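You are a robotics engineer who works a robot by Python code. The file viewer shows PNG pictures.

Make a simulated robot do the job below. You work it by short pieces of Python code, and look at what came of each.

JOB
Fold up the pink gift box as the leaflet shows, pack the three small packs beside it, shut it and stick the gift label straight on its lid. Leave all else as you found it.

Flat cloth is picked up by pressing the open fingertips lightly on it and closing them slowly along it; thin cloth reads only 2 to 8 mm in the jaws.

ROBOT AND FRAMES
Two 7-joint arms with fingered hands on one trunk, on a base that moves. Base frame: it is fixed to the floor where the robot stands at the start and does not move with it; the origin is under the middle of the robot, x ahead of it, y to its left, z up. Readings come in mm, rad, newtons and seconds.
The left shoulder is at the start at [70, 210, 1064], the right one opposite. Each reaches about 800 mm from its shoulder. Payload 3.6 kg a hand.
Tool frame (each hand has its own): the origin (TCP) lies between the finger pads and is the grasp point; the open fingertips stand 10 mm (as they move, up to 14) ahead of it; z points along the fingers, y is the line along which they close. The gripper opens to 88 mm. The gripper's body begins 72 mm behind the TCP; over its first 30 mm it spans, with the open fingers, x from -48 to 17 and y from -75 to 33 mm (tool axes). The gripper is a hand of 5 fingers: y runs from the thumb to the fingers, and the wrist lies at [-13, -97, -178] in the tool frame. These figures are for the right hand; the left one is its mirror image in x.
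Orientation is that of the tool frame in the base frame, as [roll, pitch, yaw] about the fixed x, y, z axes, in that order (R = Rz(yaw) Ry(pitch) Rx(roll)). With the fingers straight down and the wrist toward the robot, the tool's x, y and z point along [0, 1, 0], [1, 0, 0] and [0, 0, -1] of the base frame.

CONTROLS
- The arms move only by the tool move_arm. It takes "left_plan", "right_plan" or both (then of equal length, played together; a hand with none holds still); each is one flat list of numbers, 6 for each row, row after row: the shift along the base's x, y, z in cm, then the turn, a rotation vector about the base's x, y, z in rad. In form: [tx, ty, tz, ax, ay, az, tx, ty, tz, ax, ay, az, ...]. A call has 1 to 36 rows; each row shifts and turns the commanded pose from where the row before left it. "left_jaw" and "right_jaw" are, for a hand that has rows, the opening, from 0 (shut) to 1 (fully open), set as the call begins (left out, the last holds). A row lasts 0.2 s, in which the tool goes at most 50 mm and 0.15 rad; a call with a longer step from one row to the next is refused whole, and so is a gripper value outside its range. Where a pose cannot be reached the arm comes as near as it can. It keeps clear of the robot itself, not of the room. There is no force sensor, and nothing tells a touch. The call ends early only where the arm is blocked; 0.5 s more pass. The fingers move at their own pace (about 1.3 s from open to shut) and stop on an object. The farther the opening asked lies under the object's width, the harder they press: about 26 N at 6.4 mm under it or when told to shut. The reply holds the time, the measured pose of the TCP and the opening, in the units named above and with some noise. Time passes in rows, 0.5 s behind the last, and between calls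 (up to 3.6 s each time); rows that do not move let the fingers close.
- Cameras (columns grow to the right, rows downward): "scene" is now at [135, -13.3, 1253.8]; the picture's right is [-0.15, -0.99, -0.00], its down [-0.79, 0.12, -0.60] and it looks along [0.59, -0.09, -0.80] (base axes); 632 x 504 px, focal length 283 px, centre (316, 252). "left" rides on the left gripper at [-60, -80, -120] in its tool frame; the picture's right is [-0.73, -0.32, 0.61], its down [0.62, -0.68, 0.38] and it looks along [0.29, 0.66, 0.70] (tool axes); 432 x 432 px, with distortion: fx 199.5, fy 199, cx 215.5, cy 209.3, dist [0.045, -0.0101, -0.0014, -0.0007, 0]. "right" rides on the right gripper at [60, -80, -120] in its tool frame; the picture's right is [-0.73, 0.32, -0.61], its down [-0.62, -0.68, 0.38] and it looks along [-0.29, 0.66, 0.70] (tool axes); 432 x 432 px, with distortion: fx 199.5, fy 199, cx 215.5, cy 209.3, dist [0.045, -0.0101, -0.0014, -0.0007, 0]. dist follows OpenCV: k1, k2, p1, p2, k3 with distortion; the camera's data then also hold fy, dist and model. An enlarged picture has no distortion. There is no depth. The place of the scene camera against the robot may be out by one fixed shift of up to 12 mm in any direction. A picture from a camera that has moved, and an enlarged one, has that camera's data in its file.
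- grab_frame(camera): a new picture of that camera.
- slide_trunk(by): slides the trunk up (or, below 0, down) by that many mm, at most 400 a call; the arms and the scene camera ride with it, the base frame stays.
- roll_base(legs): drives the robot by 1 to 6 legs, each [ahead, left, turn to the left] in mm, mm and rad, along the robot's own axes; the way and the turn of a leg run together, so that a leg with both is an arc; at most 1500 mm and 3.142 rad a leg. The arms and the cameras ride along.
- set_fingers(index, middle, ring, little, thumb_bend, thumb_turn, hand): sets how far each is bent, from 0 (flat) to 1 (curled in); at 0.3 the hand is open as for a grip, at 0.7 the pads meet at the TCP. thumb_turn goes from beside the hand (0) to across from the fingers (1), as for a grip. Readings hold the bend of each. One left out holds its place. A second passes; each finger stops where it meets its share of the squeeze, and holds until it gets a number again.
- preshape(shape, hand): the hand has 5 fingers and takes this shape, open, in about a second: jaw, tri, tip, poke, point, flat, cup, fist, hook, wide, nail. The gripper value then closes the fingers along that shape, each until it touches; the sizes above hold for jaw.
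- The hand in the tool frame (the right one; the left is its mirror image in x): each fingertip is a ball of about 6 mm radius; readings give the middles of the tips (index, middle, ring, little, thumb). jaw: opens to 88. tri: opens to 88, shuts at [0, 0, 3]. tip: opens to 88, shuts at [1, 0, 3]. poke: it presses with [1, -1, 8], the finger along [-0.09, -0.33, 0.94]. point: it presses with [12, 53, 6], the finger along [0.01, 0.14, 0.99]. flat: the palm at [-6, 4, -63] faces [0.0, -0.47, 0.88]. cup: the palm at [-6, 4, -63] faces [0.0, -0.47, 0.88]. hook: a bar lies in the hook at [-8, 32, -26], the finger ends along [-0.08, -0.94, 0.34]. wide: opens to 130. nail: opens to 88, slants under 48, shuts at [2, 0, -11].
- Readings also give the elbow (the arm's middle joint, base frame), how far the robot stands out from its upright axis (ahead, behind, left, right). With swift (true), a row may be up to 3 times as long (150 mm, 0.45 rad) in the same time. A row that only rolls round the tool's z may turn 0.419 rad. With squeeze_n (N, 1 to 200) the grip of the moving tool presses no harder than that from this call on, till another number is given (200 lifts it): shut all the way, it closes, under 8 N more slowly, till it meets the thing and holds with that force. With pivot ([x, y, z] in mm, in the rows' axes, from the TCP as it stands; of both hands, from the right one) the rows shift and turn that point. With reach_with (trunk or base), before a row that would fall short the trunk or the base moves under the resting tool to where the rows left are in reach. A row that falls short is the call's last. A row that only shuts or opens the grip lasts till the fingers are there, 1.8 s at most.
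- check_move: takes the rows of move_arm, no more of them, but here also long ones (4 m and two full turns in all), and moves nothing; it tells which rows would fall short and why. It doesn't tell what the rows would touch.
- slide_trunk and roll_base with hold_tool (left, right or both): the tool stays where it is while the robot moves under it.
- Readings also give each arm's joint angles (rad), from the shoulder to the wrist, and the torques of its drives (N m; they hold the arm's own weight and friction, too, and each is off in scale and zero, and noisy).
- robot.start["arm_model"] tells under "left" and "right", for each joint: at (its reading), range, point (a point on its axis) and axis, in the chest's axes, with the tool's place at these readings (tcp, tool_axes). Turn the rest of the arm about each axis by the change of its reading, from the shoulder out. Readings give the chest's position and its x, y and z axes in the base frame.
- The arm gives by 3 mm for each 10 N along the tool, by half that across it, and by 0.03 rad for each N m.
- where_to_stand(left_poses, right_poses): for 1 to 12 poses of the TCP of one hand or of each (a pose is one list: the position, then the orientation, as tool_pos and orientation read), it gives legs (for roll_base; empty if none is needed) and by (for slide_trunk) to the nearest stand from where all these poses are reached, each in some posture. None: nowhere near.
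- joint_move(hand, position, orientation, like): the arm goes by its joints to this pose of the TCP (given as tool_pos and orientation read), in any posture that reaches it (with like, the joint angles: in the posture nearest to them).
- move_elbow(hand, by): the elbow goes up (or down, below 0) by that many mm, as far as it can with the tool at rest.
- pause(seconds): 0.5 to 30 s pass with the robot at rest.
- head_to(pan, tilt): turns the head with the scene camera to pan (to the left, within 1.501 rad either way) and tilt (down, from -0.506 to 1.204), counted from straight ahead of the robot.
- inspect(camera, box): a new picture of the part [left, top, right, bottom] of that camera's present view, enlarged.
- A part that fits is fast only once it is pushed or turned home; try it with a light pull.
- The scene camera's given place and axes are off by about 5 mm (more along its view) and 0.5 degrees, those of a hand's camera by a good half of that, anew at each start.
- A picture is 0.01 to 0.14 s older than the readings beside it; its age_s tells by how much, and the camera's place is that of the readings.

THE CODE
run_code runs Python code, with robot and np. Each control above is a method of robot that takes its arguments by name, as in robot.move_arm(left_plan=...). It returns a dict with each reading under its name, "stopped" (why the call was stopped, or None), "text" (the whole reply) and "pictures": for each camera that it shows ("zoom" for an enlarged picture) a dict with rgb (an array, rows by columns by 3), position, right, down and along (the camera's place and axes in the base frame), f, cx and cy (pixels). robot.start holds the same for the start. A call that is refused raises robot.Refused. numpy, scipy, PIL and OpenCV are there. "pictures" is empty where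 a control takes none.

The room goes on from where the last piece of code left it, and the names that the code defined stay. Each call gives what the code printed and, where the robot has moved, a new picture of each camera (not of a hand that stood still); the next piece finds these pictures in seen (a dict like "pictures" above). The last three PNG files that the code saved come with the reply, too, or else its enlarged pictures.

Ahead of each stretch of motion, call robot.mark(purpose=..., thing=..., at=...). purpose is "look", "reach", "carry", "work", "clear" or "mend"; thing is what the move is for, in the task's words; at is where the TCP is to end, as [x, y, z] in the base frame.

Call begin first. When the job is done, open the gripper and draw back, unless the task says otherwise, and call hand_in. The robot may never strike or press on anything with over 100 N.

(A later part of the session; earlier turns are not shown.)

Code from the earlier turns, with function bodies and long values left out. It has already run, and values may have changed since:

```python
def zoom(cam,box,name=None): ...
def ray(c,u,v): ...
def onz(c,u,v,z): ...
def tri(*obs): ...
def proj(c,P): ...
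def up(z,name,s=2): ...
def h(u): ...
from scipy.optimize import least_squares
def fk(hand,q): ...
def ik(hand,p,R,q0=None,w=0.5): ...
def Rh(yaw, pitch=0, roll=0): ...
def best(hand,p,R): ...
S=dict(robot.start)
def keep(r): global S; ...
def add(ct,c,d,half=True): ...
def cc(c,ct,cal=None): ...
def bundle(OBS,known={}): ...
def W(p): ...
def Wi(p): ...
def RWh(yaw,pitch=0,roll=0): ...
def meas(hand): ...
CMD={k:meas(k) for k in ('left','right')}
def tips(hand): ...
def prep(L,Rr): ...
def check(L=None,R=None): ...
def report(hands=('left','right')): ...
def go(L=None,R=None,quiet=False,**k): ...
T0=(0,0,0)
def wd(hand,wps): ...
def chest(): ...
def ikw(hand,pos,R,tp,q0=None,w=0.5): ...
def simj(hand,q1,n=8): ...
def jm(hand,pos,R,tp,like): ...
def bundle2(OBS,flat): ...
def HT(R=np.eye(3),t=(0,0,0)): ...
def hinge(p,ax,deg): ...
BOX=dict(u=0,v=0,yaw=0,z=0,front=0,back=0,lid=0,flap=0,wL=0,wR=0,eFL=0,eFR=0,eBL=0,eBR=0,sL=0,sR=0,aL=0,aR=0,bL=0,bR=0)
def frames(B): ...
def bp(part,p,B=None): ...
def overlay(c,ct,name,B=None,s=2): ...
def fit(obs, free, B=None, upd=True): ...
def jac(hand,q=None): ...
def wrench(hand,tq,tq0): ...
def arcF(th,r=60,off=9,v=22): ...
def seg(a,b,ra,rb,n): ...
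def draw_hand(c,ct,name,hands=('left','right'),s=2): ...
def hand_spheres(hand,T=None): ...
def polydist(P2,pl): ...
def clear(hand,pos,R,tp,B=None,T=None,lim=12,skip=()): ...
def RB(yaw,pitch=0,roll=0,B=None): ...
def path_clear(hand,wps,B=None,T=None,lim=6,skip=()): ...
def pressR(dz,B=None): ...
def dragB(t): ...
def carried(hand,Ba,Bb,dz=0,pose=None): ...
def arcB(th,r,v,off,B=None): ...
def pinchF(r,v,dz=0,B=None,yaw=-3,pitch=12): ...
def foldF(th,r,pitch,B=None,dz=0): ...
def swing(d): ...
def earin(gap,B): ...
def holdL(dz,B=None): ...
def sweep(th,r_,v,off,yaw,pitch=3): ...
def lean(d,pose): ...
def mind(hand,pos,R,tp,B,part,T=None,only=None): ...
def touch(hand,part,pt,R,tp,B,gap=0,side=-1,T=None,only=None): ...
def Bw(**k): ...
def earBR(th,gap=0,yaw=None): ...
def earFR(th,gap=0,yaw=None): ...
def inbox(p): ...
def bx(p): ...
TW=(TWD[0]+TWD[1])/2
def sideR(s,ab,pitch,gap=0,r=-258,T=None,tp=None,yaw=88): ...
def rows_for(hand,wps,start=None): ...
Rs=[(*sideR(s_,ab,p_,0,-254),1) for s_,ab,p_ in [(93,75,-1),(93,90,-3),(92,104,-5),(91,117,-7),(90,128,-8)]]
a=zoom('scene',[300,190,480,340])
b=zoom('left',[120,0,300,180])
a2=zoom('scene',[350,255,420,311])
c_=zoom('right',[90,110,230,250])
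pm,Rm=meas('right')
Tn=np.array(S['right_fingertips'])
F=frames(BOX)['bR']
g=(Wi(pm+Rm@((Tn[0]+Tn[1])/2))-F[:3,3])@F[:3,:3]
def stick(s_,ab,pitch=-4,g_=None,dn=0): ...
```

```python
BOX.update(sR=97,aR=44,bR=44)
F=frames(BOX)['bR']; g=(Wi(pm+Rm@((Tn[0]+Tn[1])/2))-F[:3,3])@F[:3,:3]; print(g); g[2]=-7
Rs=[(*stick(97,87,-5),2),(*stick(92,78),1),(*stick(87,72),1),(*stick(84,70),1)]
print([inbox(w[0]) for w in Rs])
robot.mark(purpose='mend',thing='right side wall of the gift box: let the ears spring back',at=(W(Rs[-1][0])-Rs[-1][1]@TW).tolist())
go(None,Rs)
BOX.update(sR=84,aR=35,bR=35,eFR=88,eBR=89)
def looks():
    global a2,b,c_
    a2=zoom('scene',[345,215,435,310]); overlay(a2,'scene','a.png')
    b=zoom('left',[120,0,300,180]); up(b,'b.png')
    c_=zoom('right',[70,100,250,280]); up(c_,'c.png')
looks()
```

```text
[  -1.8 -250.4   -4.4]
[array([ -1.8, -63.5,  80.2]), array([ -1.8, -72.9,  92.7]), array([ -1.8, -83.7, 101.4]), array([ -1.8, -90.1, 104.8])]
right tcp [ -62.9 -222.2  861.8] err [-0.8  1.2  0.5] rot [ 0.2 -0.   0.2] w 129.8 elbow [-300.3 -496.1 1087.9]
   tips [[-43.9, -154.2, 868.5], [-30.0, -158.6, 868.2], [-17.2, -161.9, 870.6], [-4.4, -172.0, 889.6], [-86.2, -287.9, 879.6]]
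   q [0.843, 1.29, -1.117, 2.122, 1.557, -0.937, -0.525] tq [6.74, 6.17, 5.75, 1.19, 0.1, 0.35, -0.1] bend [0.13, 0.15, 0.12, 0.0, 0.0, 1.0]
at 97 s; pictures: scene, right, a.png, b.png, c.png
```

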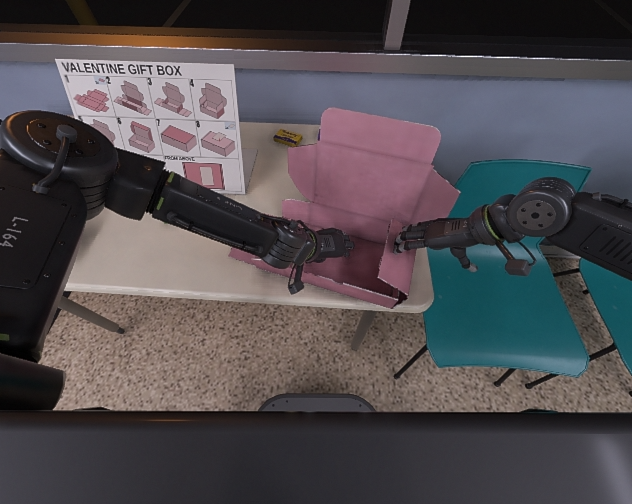

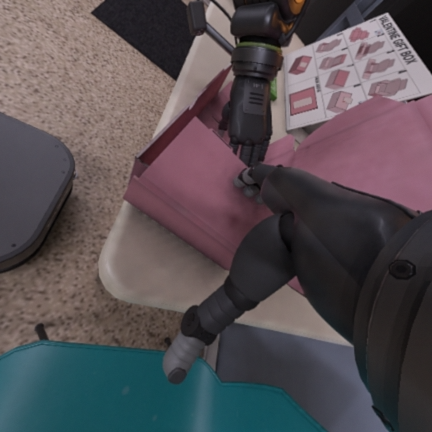

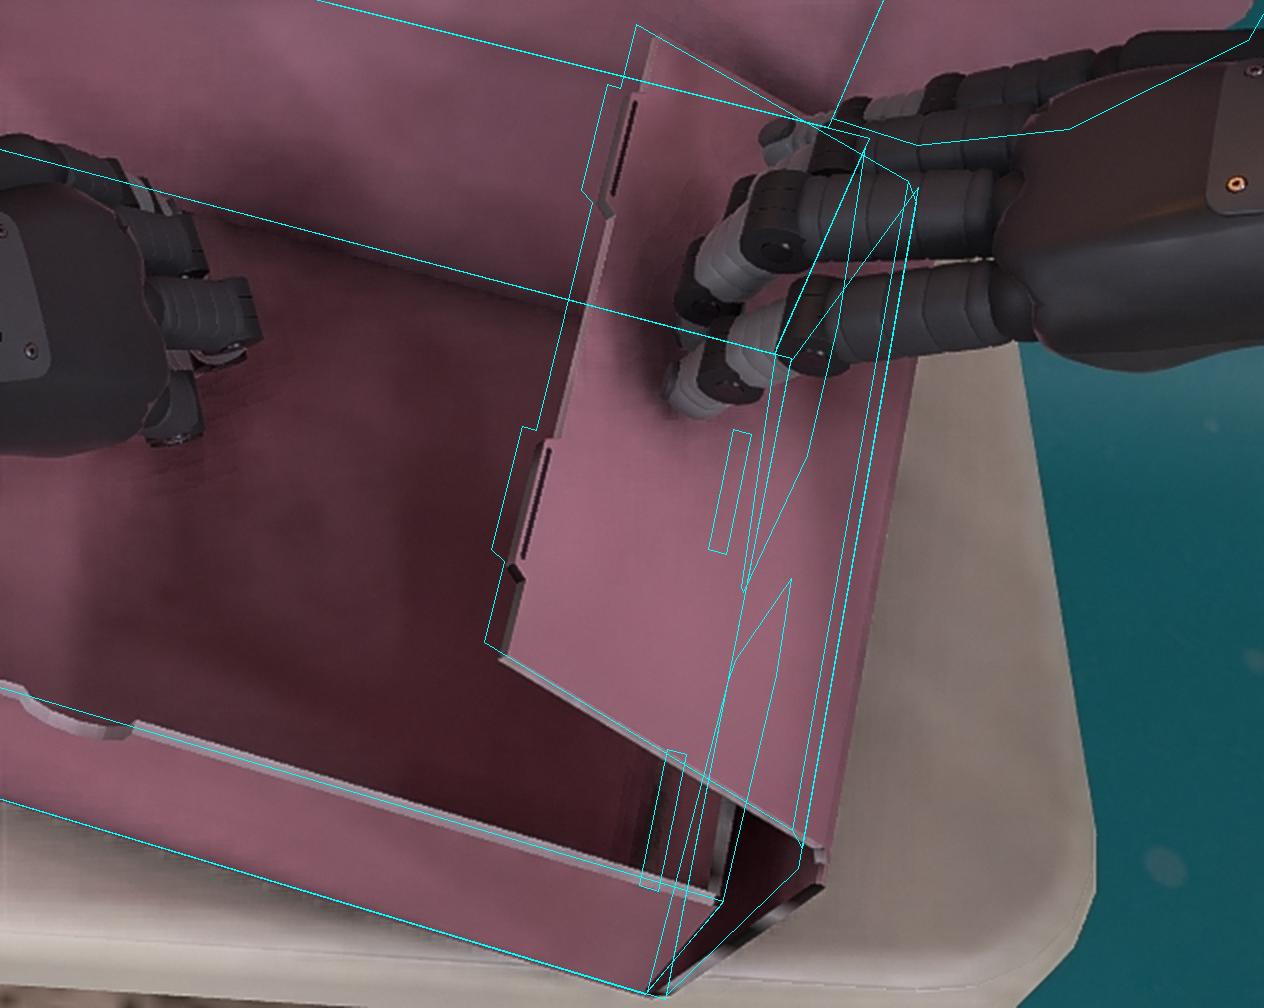

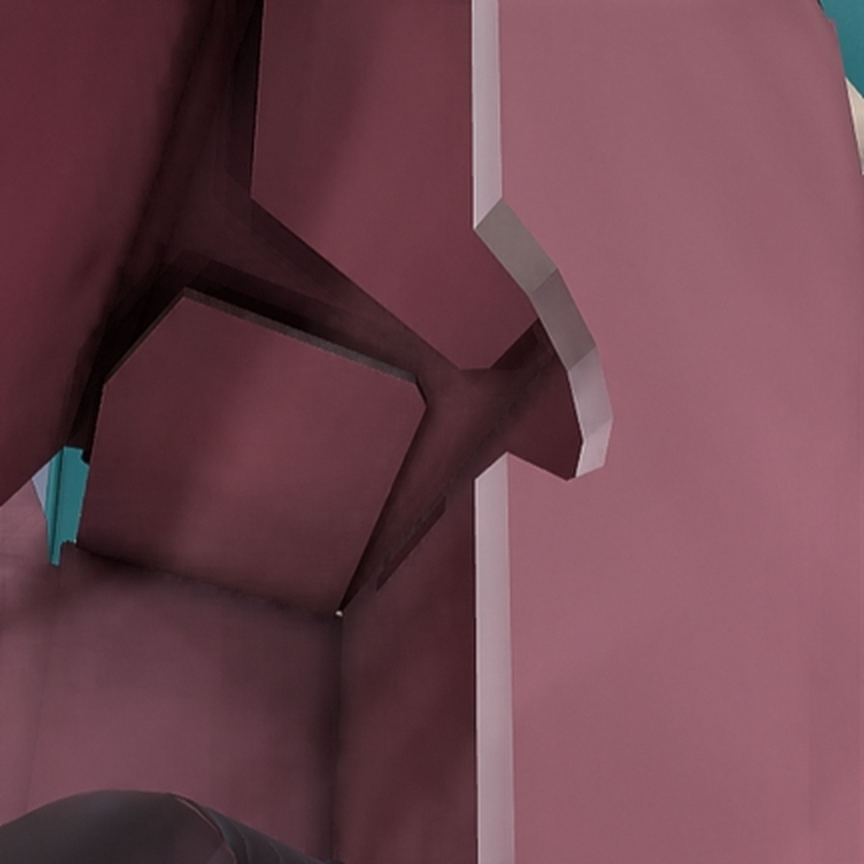

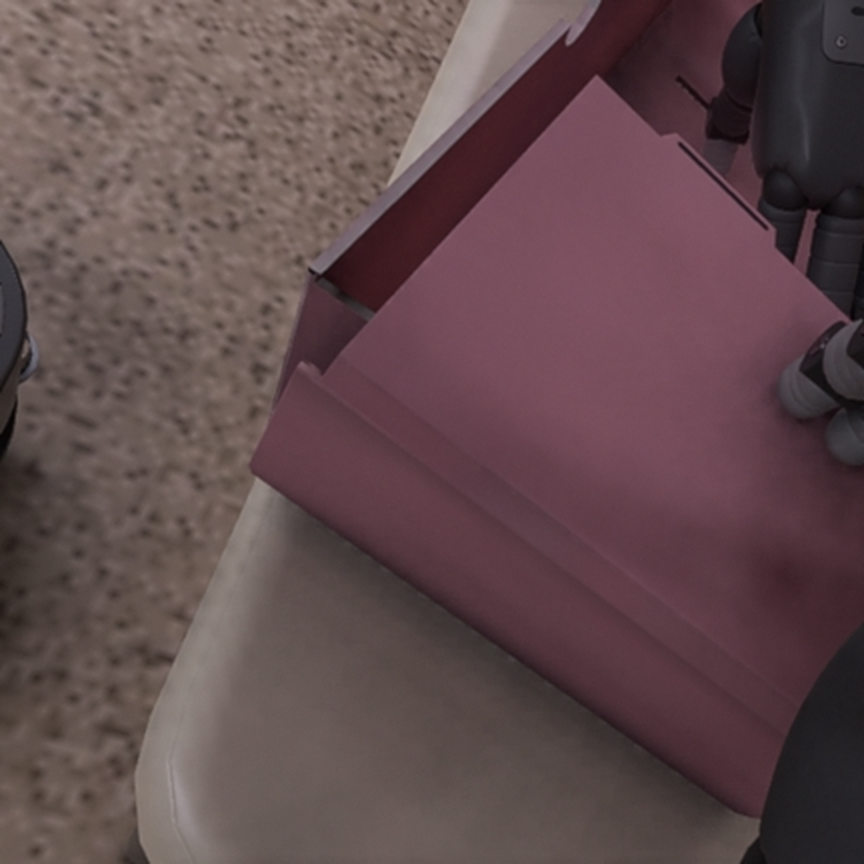

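```python
def fit2(obs,free,tie=None,B=None):
    B=dict(B or BOX); cs=[cc(o[0],o[1]) for o in obs]
    def f(x):
        B.update(zip(free,x))
        for k,v in (tie or {}).items(): B[k]=B[v]
        T=frames(B); res=[]
        for c,o in zip(cs,obs):
            p=list(o[3])+[0]*(3-len(o[3])); P=W((T[o[2]]@np.r_[p,1])[:3])
            res+=list((proj(c,P)[0]-[h(o[4][0]),h(o[4][1])])/c['f']*np.linalg.norm(P-c['position']))
        return np.array(res)
    s=least_squares(f,[B[k] for k in free]); f(s.x)
    print({k:round(float(B[k]),1) for k in free},'res mm',s.fun.round(1)); return B
B=fit2([(a2,'scene','bR',(73,-274,-3),(657,38)),(a2,'scene','bR',(-73,-274,-3),(505,658)),(a2,'scene','bR',(-76,-204,-3),(822,848)),(a2,'scene','sR',(-80,-197,-3),(825,886))],['sR','aR'],{'bR':'aR'})
BOX.update(B)
B=fit2([(b,'left','eBR',(134,-194.5),(184,295)),(b,'left','eBR',(146.5,-168.5),(105,385)),(b,'left','eBR',(86,-194.5),(418,380)),(b,'left','eBR',(83,-120.5),(340,610)),(b,'left','eBR',(150.5,-120.5),(78,545)),(b,'left','eFR',(-134,-194.5),(252,197)),(b,'left','eFR',(-86,-194.5),(465,372))],['eBR','eFR','back','front','u','z'])
overlay(b,'left','a.png',B)
pm,Rm=meas('right'); F=frames(BOX)['bR']; g=(Wi(pm+Rm@TW)-F[:3,3])@F[:3,:3]; print(g,inbox(Wi(pm+Rm@TW)))
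for s_,ab in ((84,74),(87,80),(88,90),(89,100),(89,110)): print(s_,ab,inbox(stick(s_,ab)[0]))
```

```text
{'sR': 80.5, 'aR': 38.5} res mm [-0.9 -0.9 -0.2 -1.1  0.8 -2.7  2.4 -0.8]
{'eBR': 86.8, 'eFR': 100.9, 'back': 79.3, 'front': 79.7, 'u': -11.1, 'z': -0.6} res mm [ 0.3 -0.3  0.4  0.5 -0.5  0.1 -2.5  1.3 -1.1  0.   1.4 -1.8  1.7  1.3]
[  -3.2 -255.4   -9.1] [ -3.2 -89.2 105.7]
84 74 [ -3.2 -84.3 105.7]
87 80 [ -3.2 -76.1  98.4]
88 90 [ -3.2 -71.3  88.4]
89 100 [ -3.2 -68.3  78. ]
89 110 [ -3.2 -68.6  68.4]
at 97 s; pictures: a.png
```

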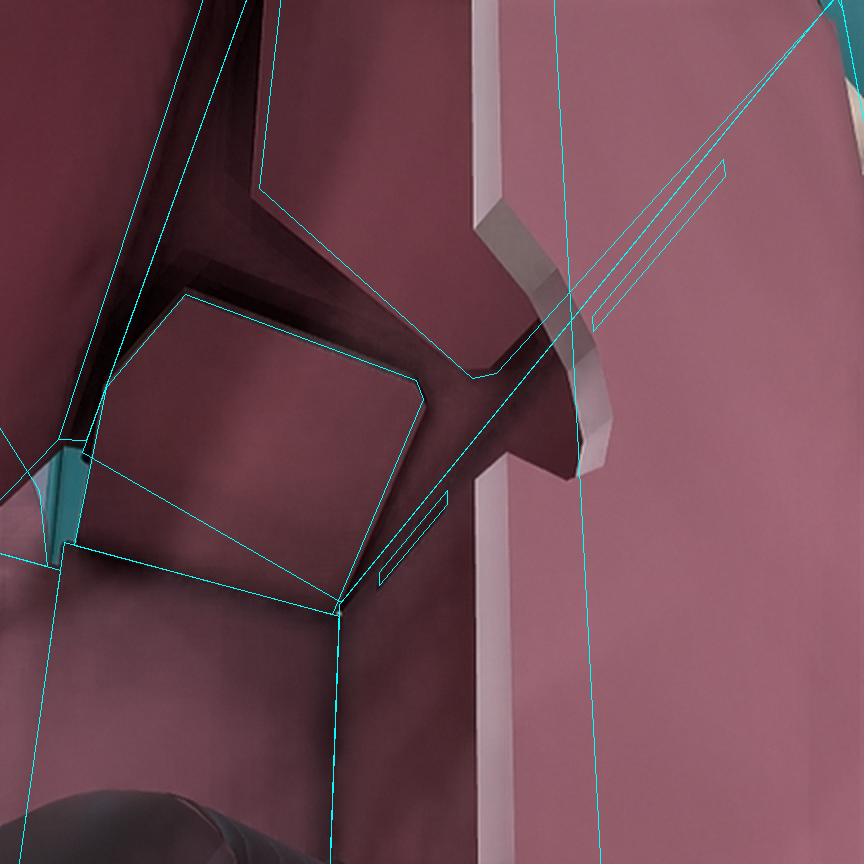

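```python
BOX.update(eBR=88,eFR=91,back=80,front=83)
Rs=[(*stick(84,79),1),(*stick(86.5,84),1),(*stick(88,93),1)]
robot.mark(purpose='work',thing='roll over the right side wall of the gift box',at=(W(Rs[-1][0])-Rs[-1][1]@TW).tolist())
go(None,Rs)
BOX.update(sR=88,aR=46,bR=46)
looks()
```

```text
right tcp [ -58.4 -203.8  841.6] err [-1.   0.7 -0.4] rot [ 0.2 -0.   0.2] w 129.8 elbow [-289.5 -485.7 1073.4]
   tips [[-39.5, -135.8, 848.3], [-24.7, -140.1, 847.7], [-12.7, -143.5, 850.4], [0.1, -153.6, 869.4], [-81.7, -269.6, 859.4]]
   q [0.824, 1.215, -1.141, 2.098, 1.47, -0.922, -0.471] tq [6.66, 6.04, 5.86, 1.77, 0.1, 0.26, -0.16] bend [0.13, 0.15, 0.12, 0.0, 0.0, 1.0]
at 101 s; pictures: scene, right, a.png, b.png, c.png
```

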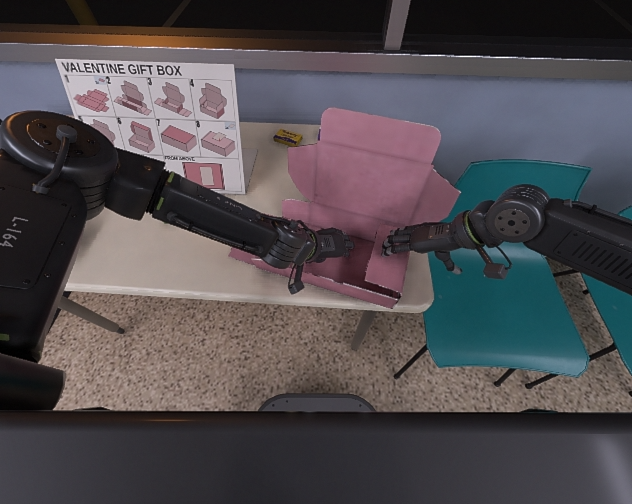

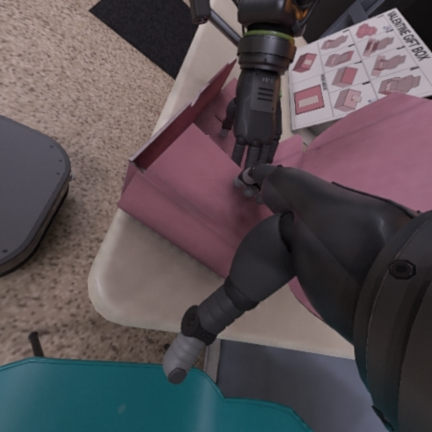

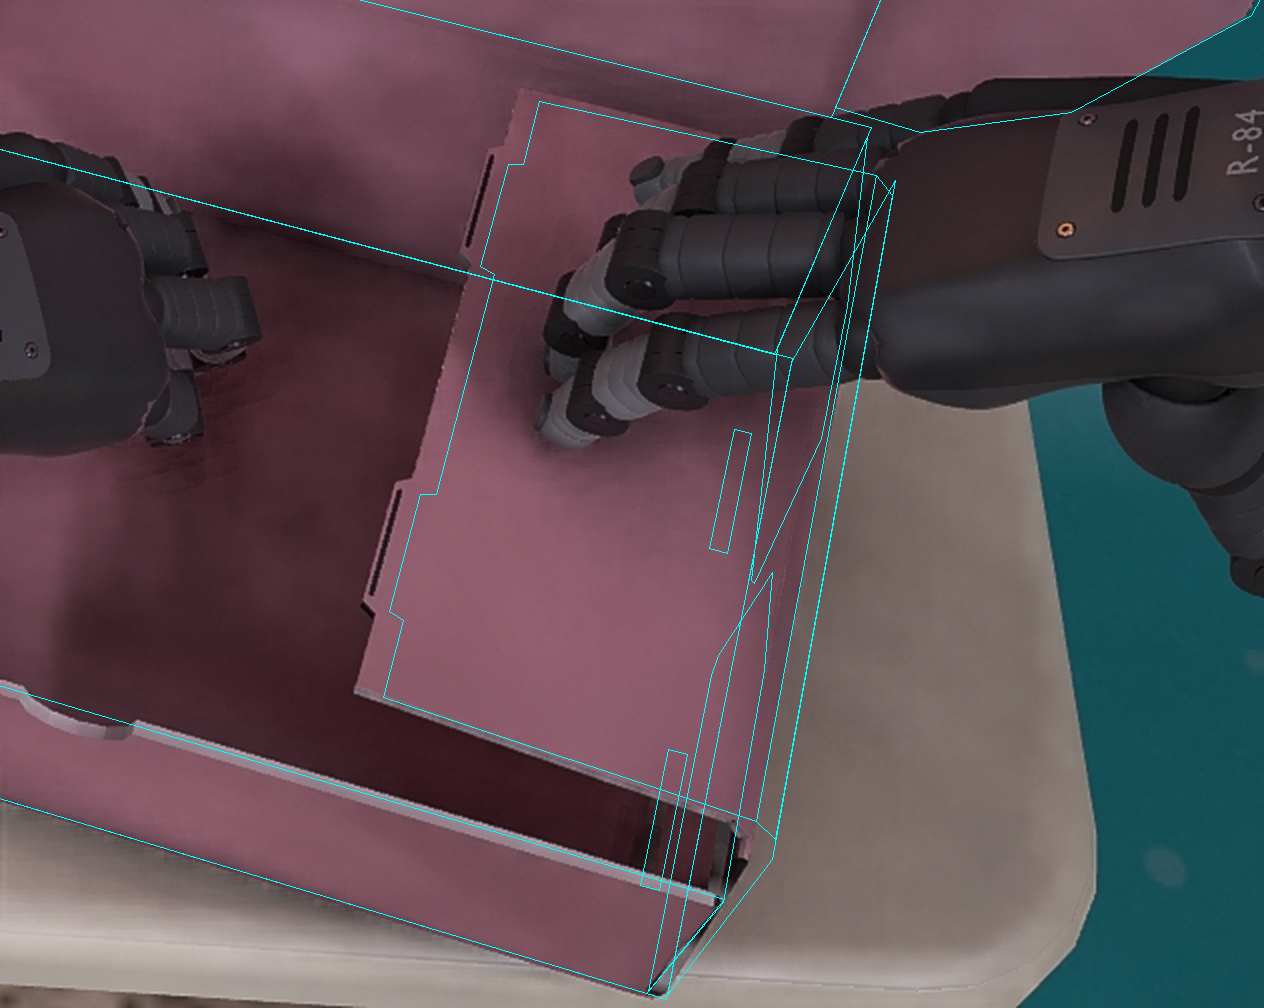

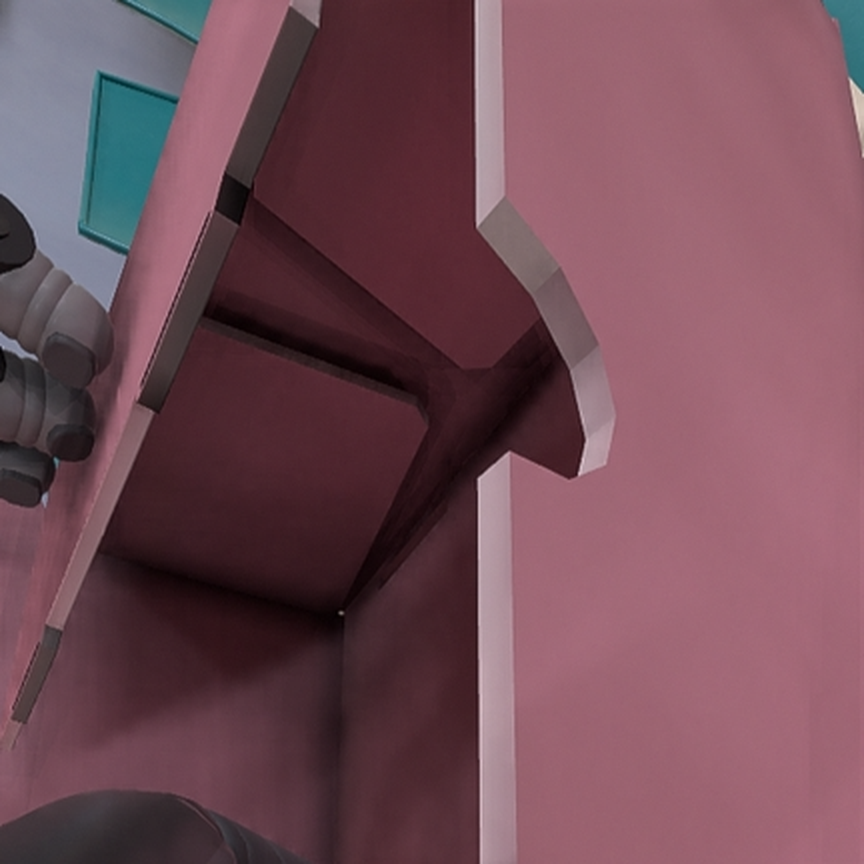

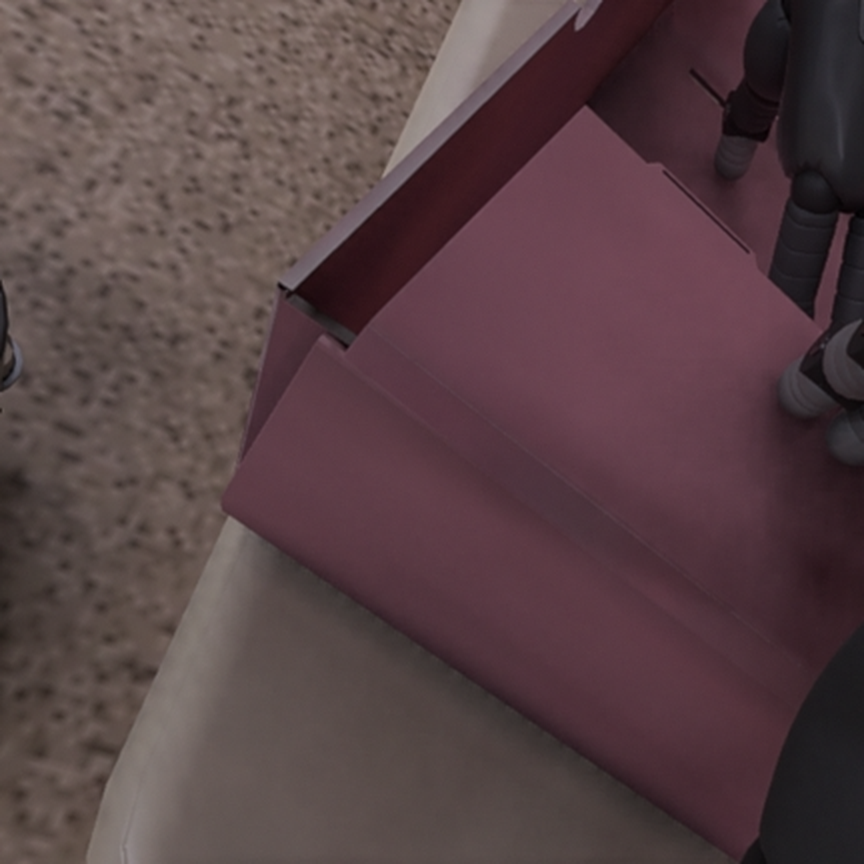

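```python
a3=zoom('scene',[380,275,415,303]); up(a3,'a.png')
c3=zoom('right',[115,145,175,205]); up(c3,'b.png')
B=fit2([(a2,'scene','bR',(73,-274,-3),(522,90)),(a2,'scene','bR',(-73,-274,-3),(356,688)),(a2,'scene','bR',(-76,-204,-3),(737,822)),(a2,'scene','sR',(-80,-197,-3),(748,862))],['sR','aR'],{'bR':'aR'})
pm,Rm=meas('right'); F=frames(B)['bR']; g2=(Wi(pm+Rm@TW)-F[:3,3])@F[:3,:3]; print(g2,inbox(Wi(pm+Rm@TW)))
```

```text
{'sR': 91.8, 'aR': 44.5} res mm [-0.9 -0.   0.4 -0.5 -0.9 -3.   2.8 -1.2]
[  -4.7 -250.8   -8.7] [ -4.7 -70.3  85.5]
at 104 s; pictures: a.png, b.png
```

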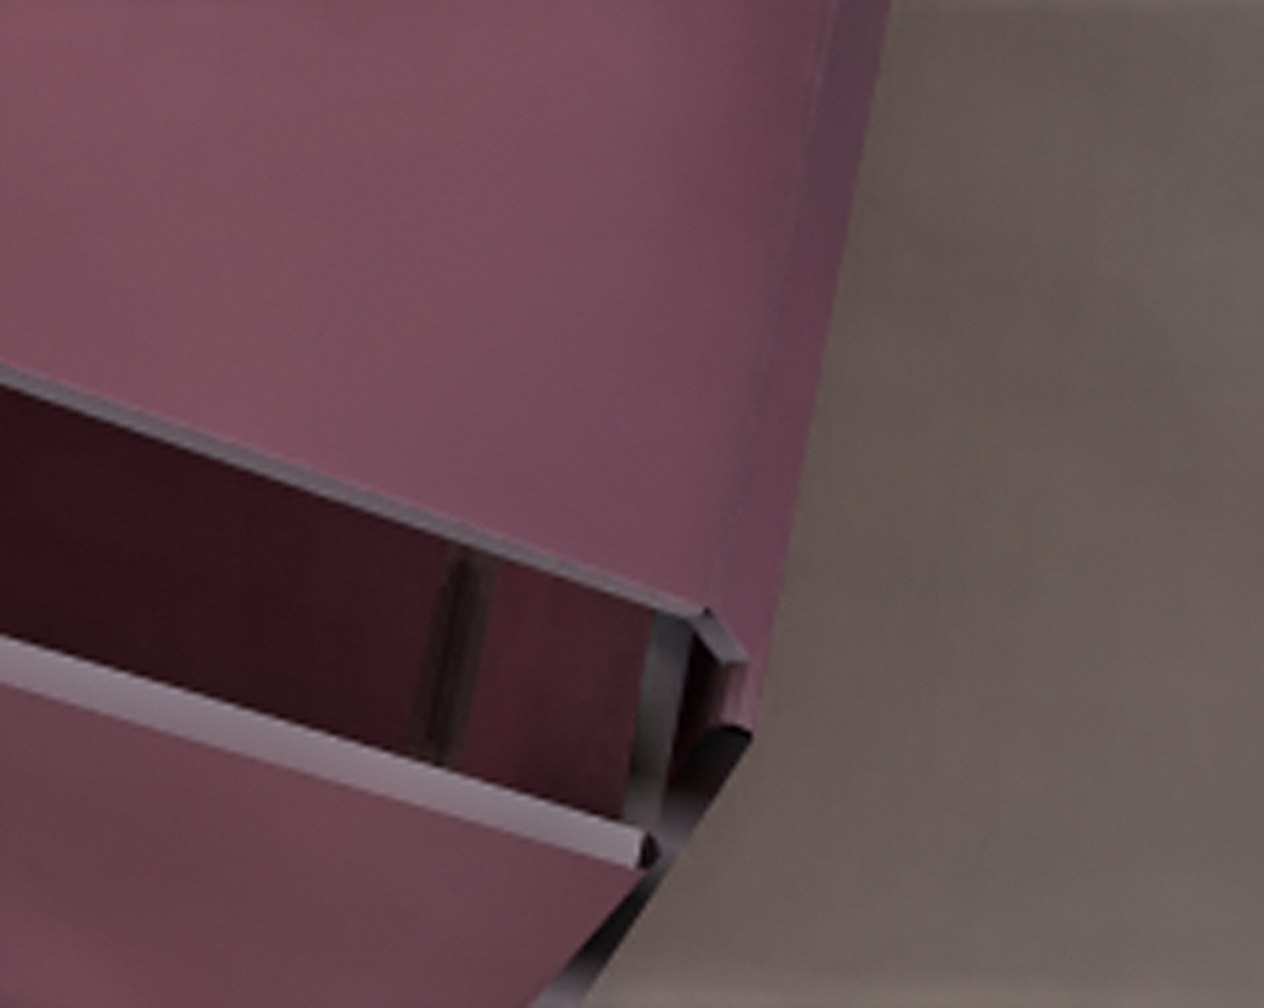

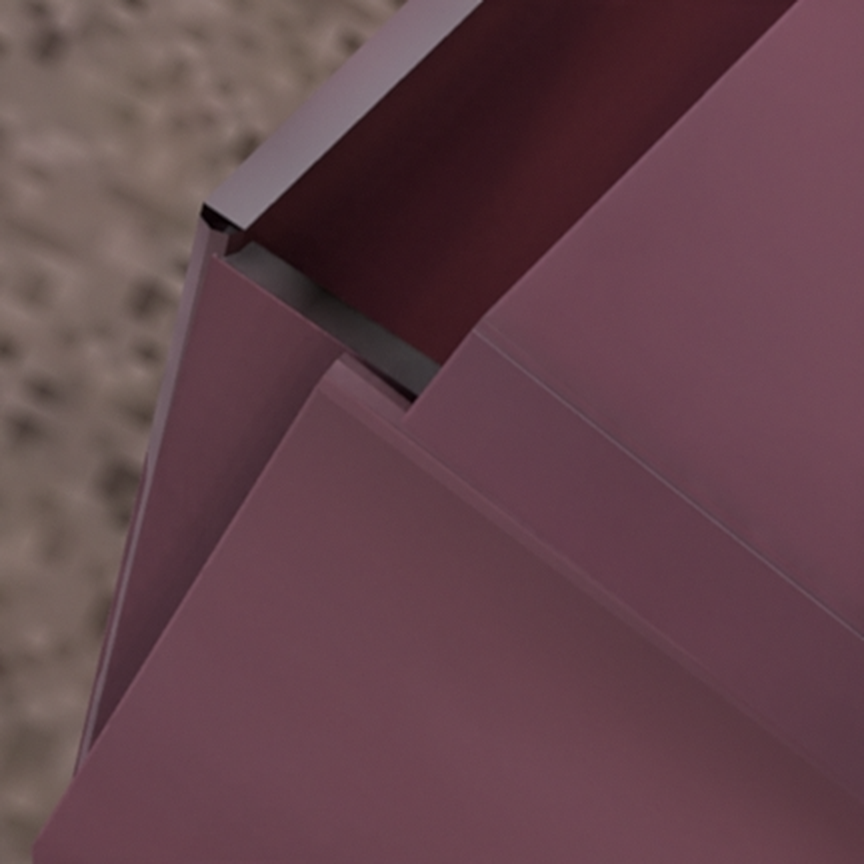

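```python
g=g2; BOX.update(B)
Rs=[(*stick(91.5,97,-5),1),(*stick(91.5,106,-6),1),(*stick(91.5,115,-7),1)]
print([inbox(w[0]) for w in Rs])
go(None,Rs)
BOX.update(sR=91.5,aR=57,bR=57)
looks()
```

```text
[array([ -4.7, -69.6,  78.7]), array([ -4.7, -69.6,  70.8]), array([ -4.7, -70.8,  63. ])]
right tcp [ -58.8 -203.9  823.2] err [0.2 0.5 0. ] rot [ 0.5 -0.3  0.1] w 129.8 elbow [-281.3 -481.1 1062.7]
   tips [[-39.6, -135.8, 826.6], [-25.5, -139.8, 827.7], [-12.8, -143.4, 828.7], [0.2, -152.7, 848.0], [-81.9, -268.8, 844.2]]
   q [0.812, 1.178, -1.166, 2.077, 1.401, -0.941, -0.44] tq [5.93, 5.06, 4.62, 1.48, -0.04, 0.07, -0.07] bend [0.13, 0.15, 0.12, 0.0, 0.0, 1.0]
at 109 s; pictures: scene, right, a.png, b.png, c.png
```

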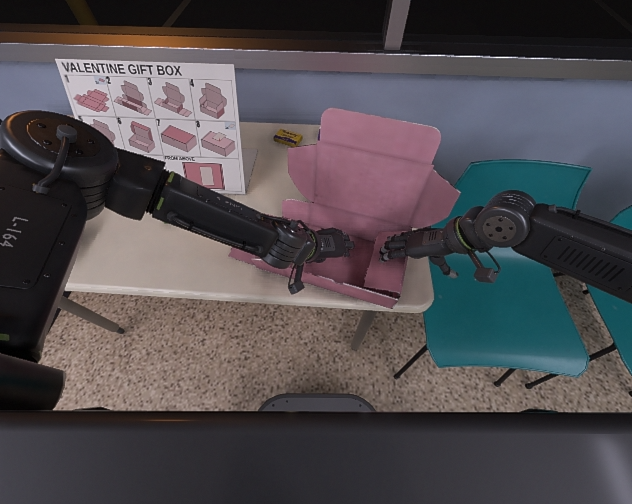

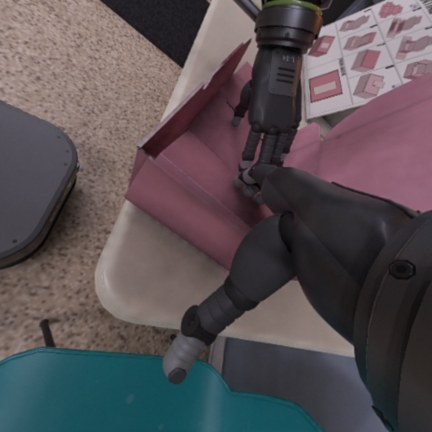

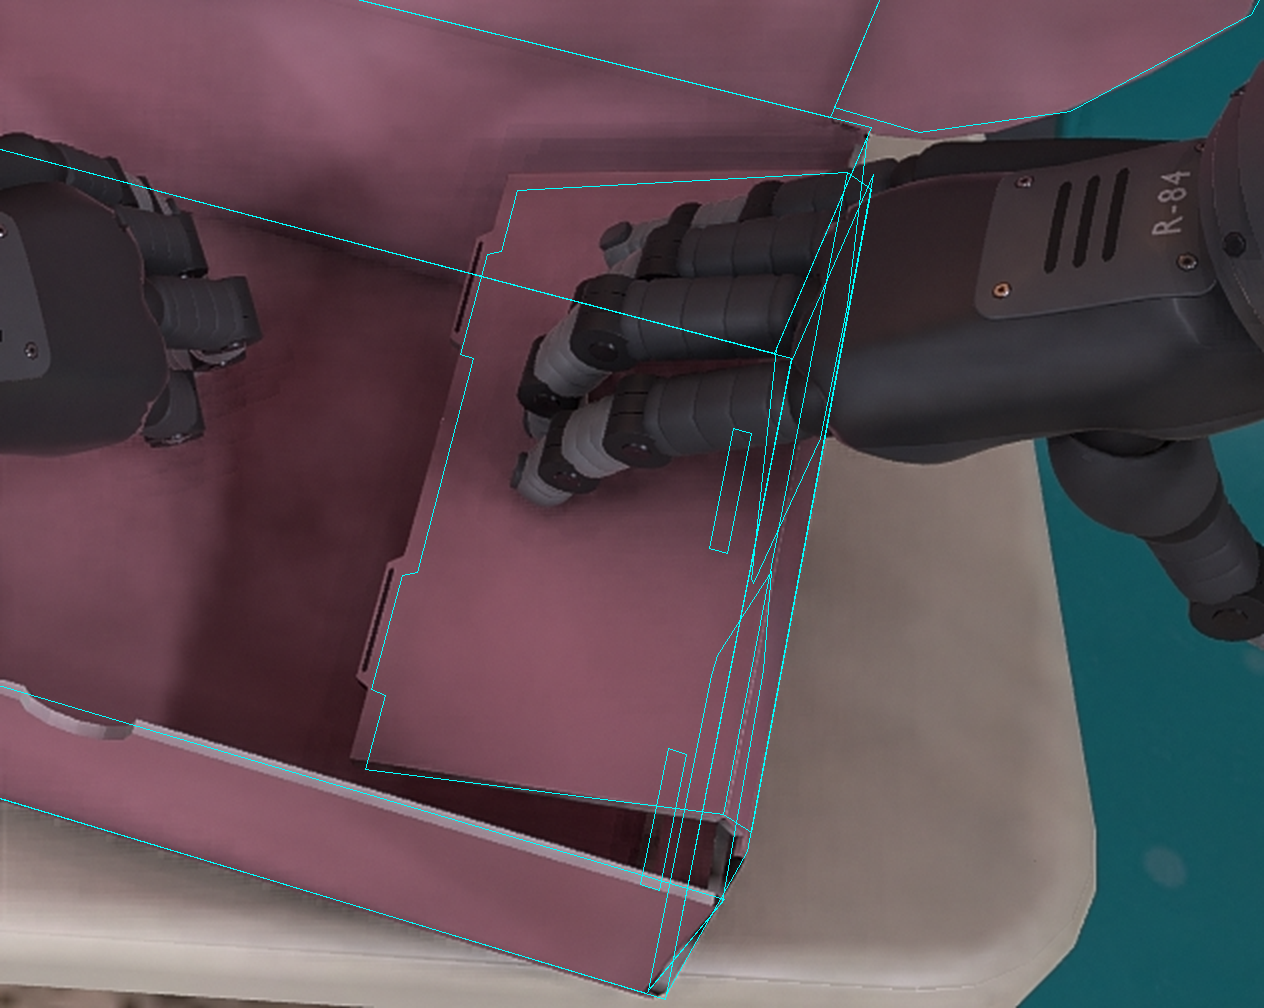

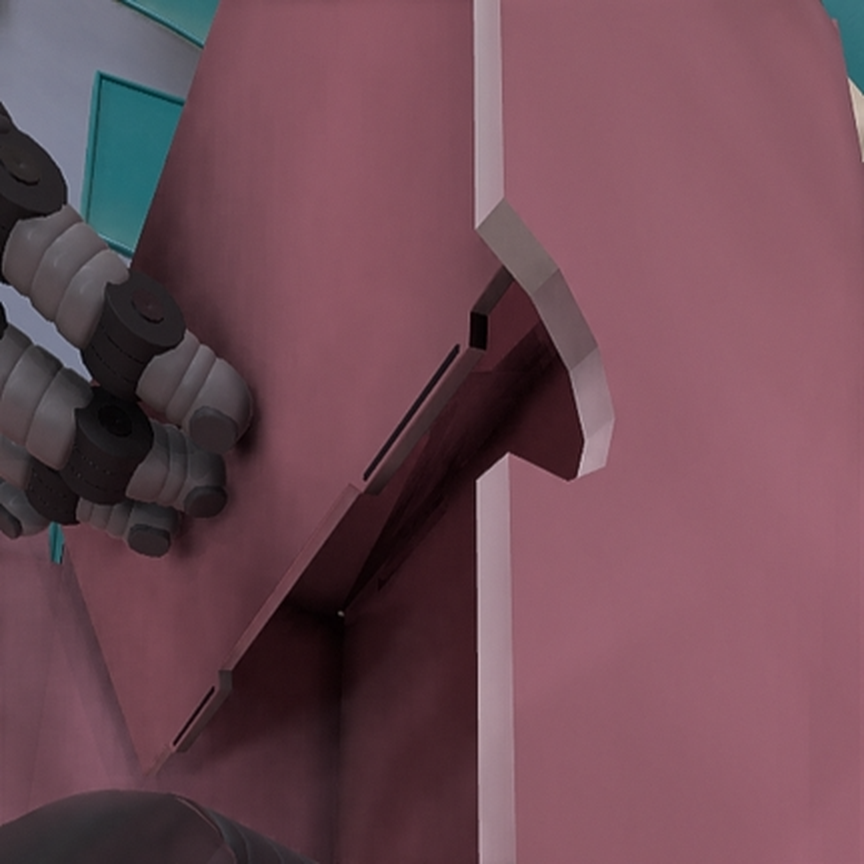

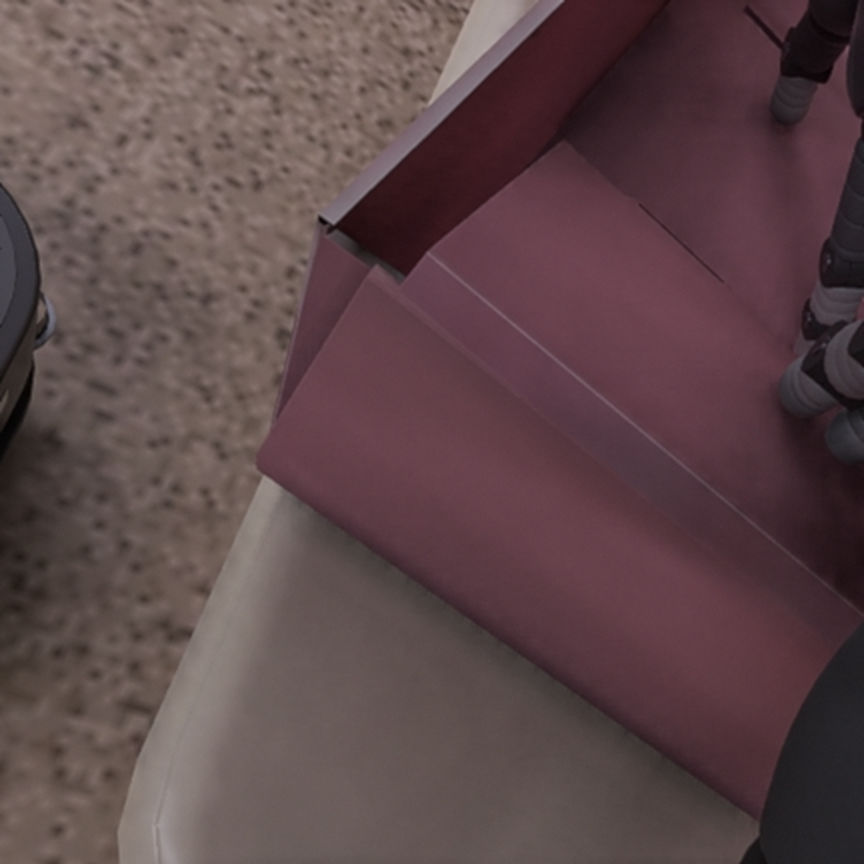

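```python
Rs=[(*stick(91,123,-7),1),(*stick(91,131,-7),1)]
robot.mark(purpose='work',thing='roll over the right side wall and lock its tabs',at=W(bx((-7,-120.5,31))).tolist())
go(None,Rs,quiet=True)
print(inbox(Wi(CMD['right'][0])))
go(None,[(bx((-7,-120.5,31)),RB(90,-3),T0,5),(bx((-7,-120.5,31)),RB(90,-3),T0,4)],right_jaw=0.0)
BOX.update(sR=90,aR=90,bR=90)
looks()
```

```text
[  -8.5 -147.3   47.6]
right tcp [ -51.4 -184.6  793.8] err [-0.6 -0.1 -0.2] rot [-0.1  0.   0. ] w 120.8 elbow [-269.2 -470.6 1042.2]
   tips [[-35.0, -118.6, 798.7], [-22.7, -124.1, 798.9], [-8.8, -127.5, 801.1], [2.1, -139.0, 815.4], [-67.9, -235.5, 798.6]]
   q [0.759, 1.105, -1.185, 1.997, 1.395, -0.855, -0.517] tq [8.12, 6.47, 5.76, 1.27, -0.13, -0.13, -0.08] bend [0.17, 0.19, 0.16, 0.11, 0.05, 1.0]
at 116 s; pictures: scene, right, a.png, b.png, c.png
```

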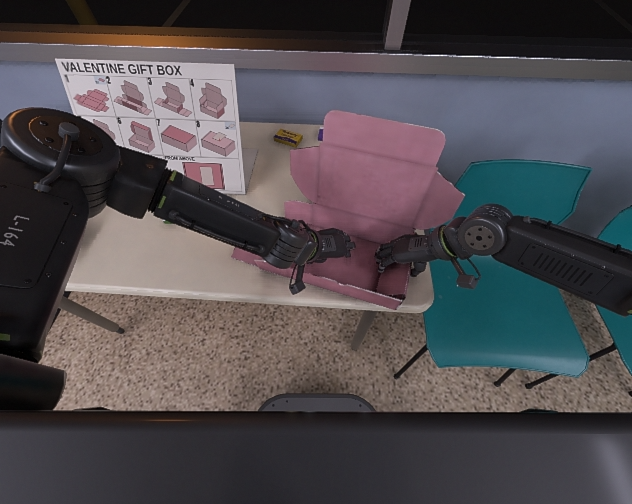

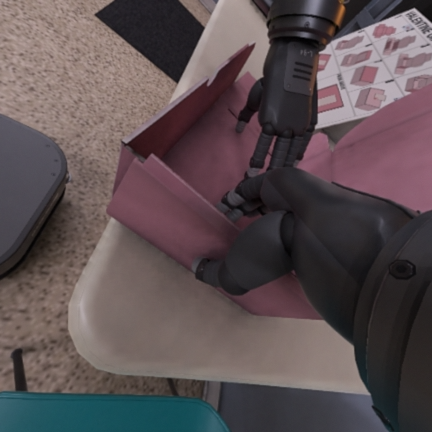

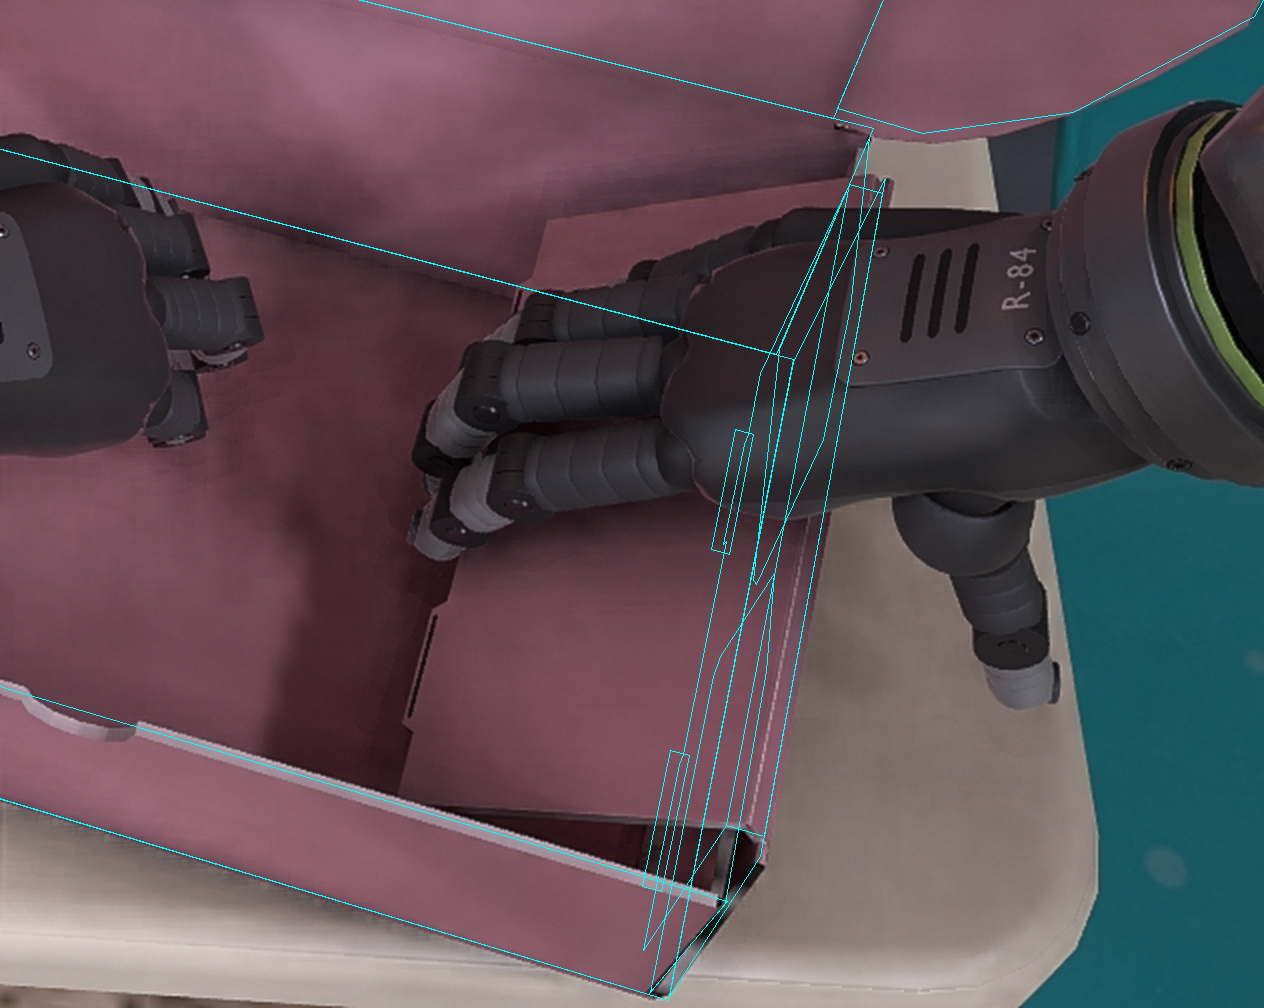

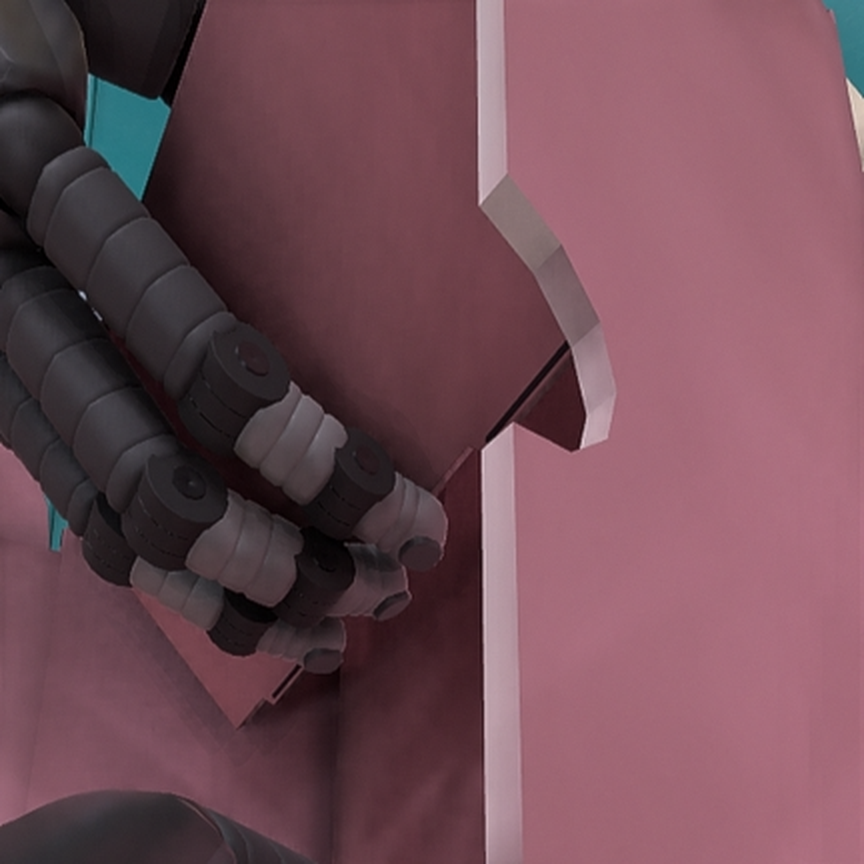

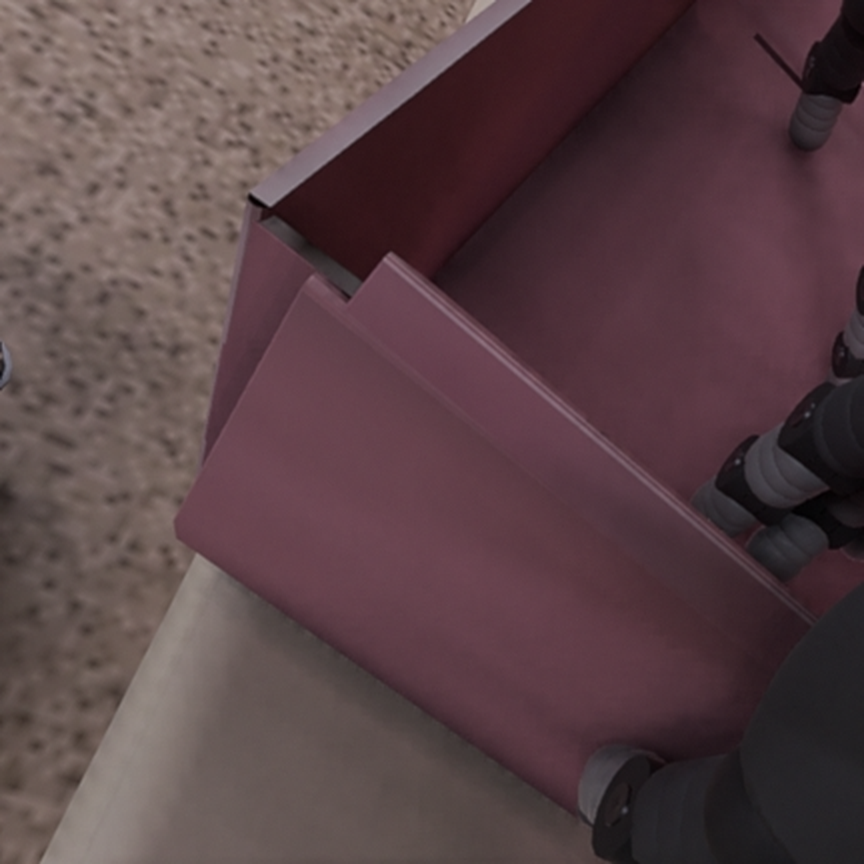

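```python
r=keep(robot.grab_frame(camera='scene')); report(('right',)); print(S['t'])
a2=zoom('scene',[345,215,435,310]); overlay(a2,'scene','a.png')
b=zoom('left',[130,30,280,180]); up(b,'b.png')
c_=zoom('right',[70,100,290,320]); up(c_,'c.png')
```

```text
right tcp [ -51.4 -184.6  793.8] err [-0.6 -0.1 -0.2] rot [-0.1  0.   0. ] w 120.8 elbow [-269.2 -470.6 1042.2]
   tips [[-35.0, -118.6, 798.7], [-22.7, -124.1, 798.9], [-8.8, -127.5, 801.1], [2.1, -139.0, 815.4], [-67.9, -235.5, 798.6]]
   q [0.759, 1.105, -1.185, 1.997, 1.395, -0.855, -0.517] tq [8.12, 6.47, 5.76, 1.27, -0.13, -0.13, -0.08] bend [0.17, 0.19, 0.16, 0.11, 0.05, 1.0]
113.1
at 120 s; pictures: a.png, b.png, c.png
```

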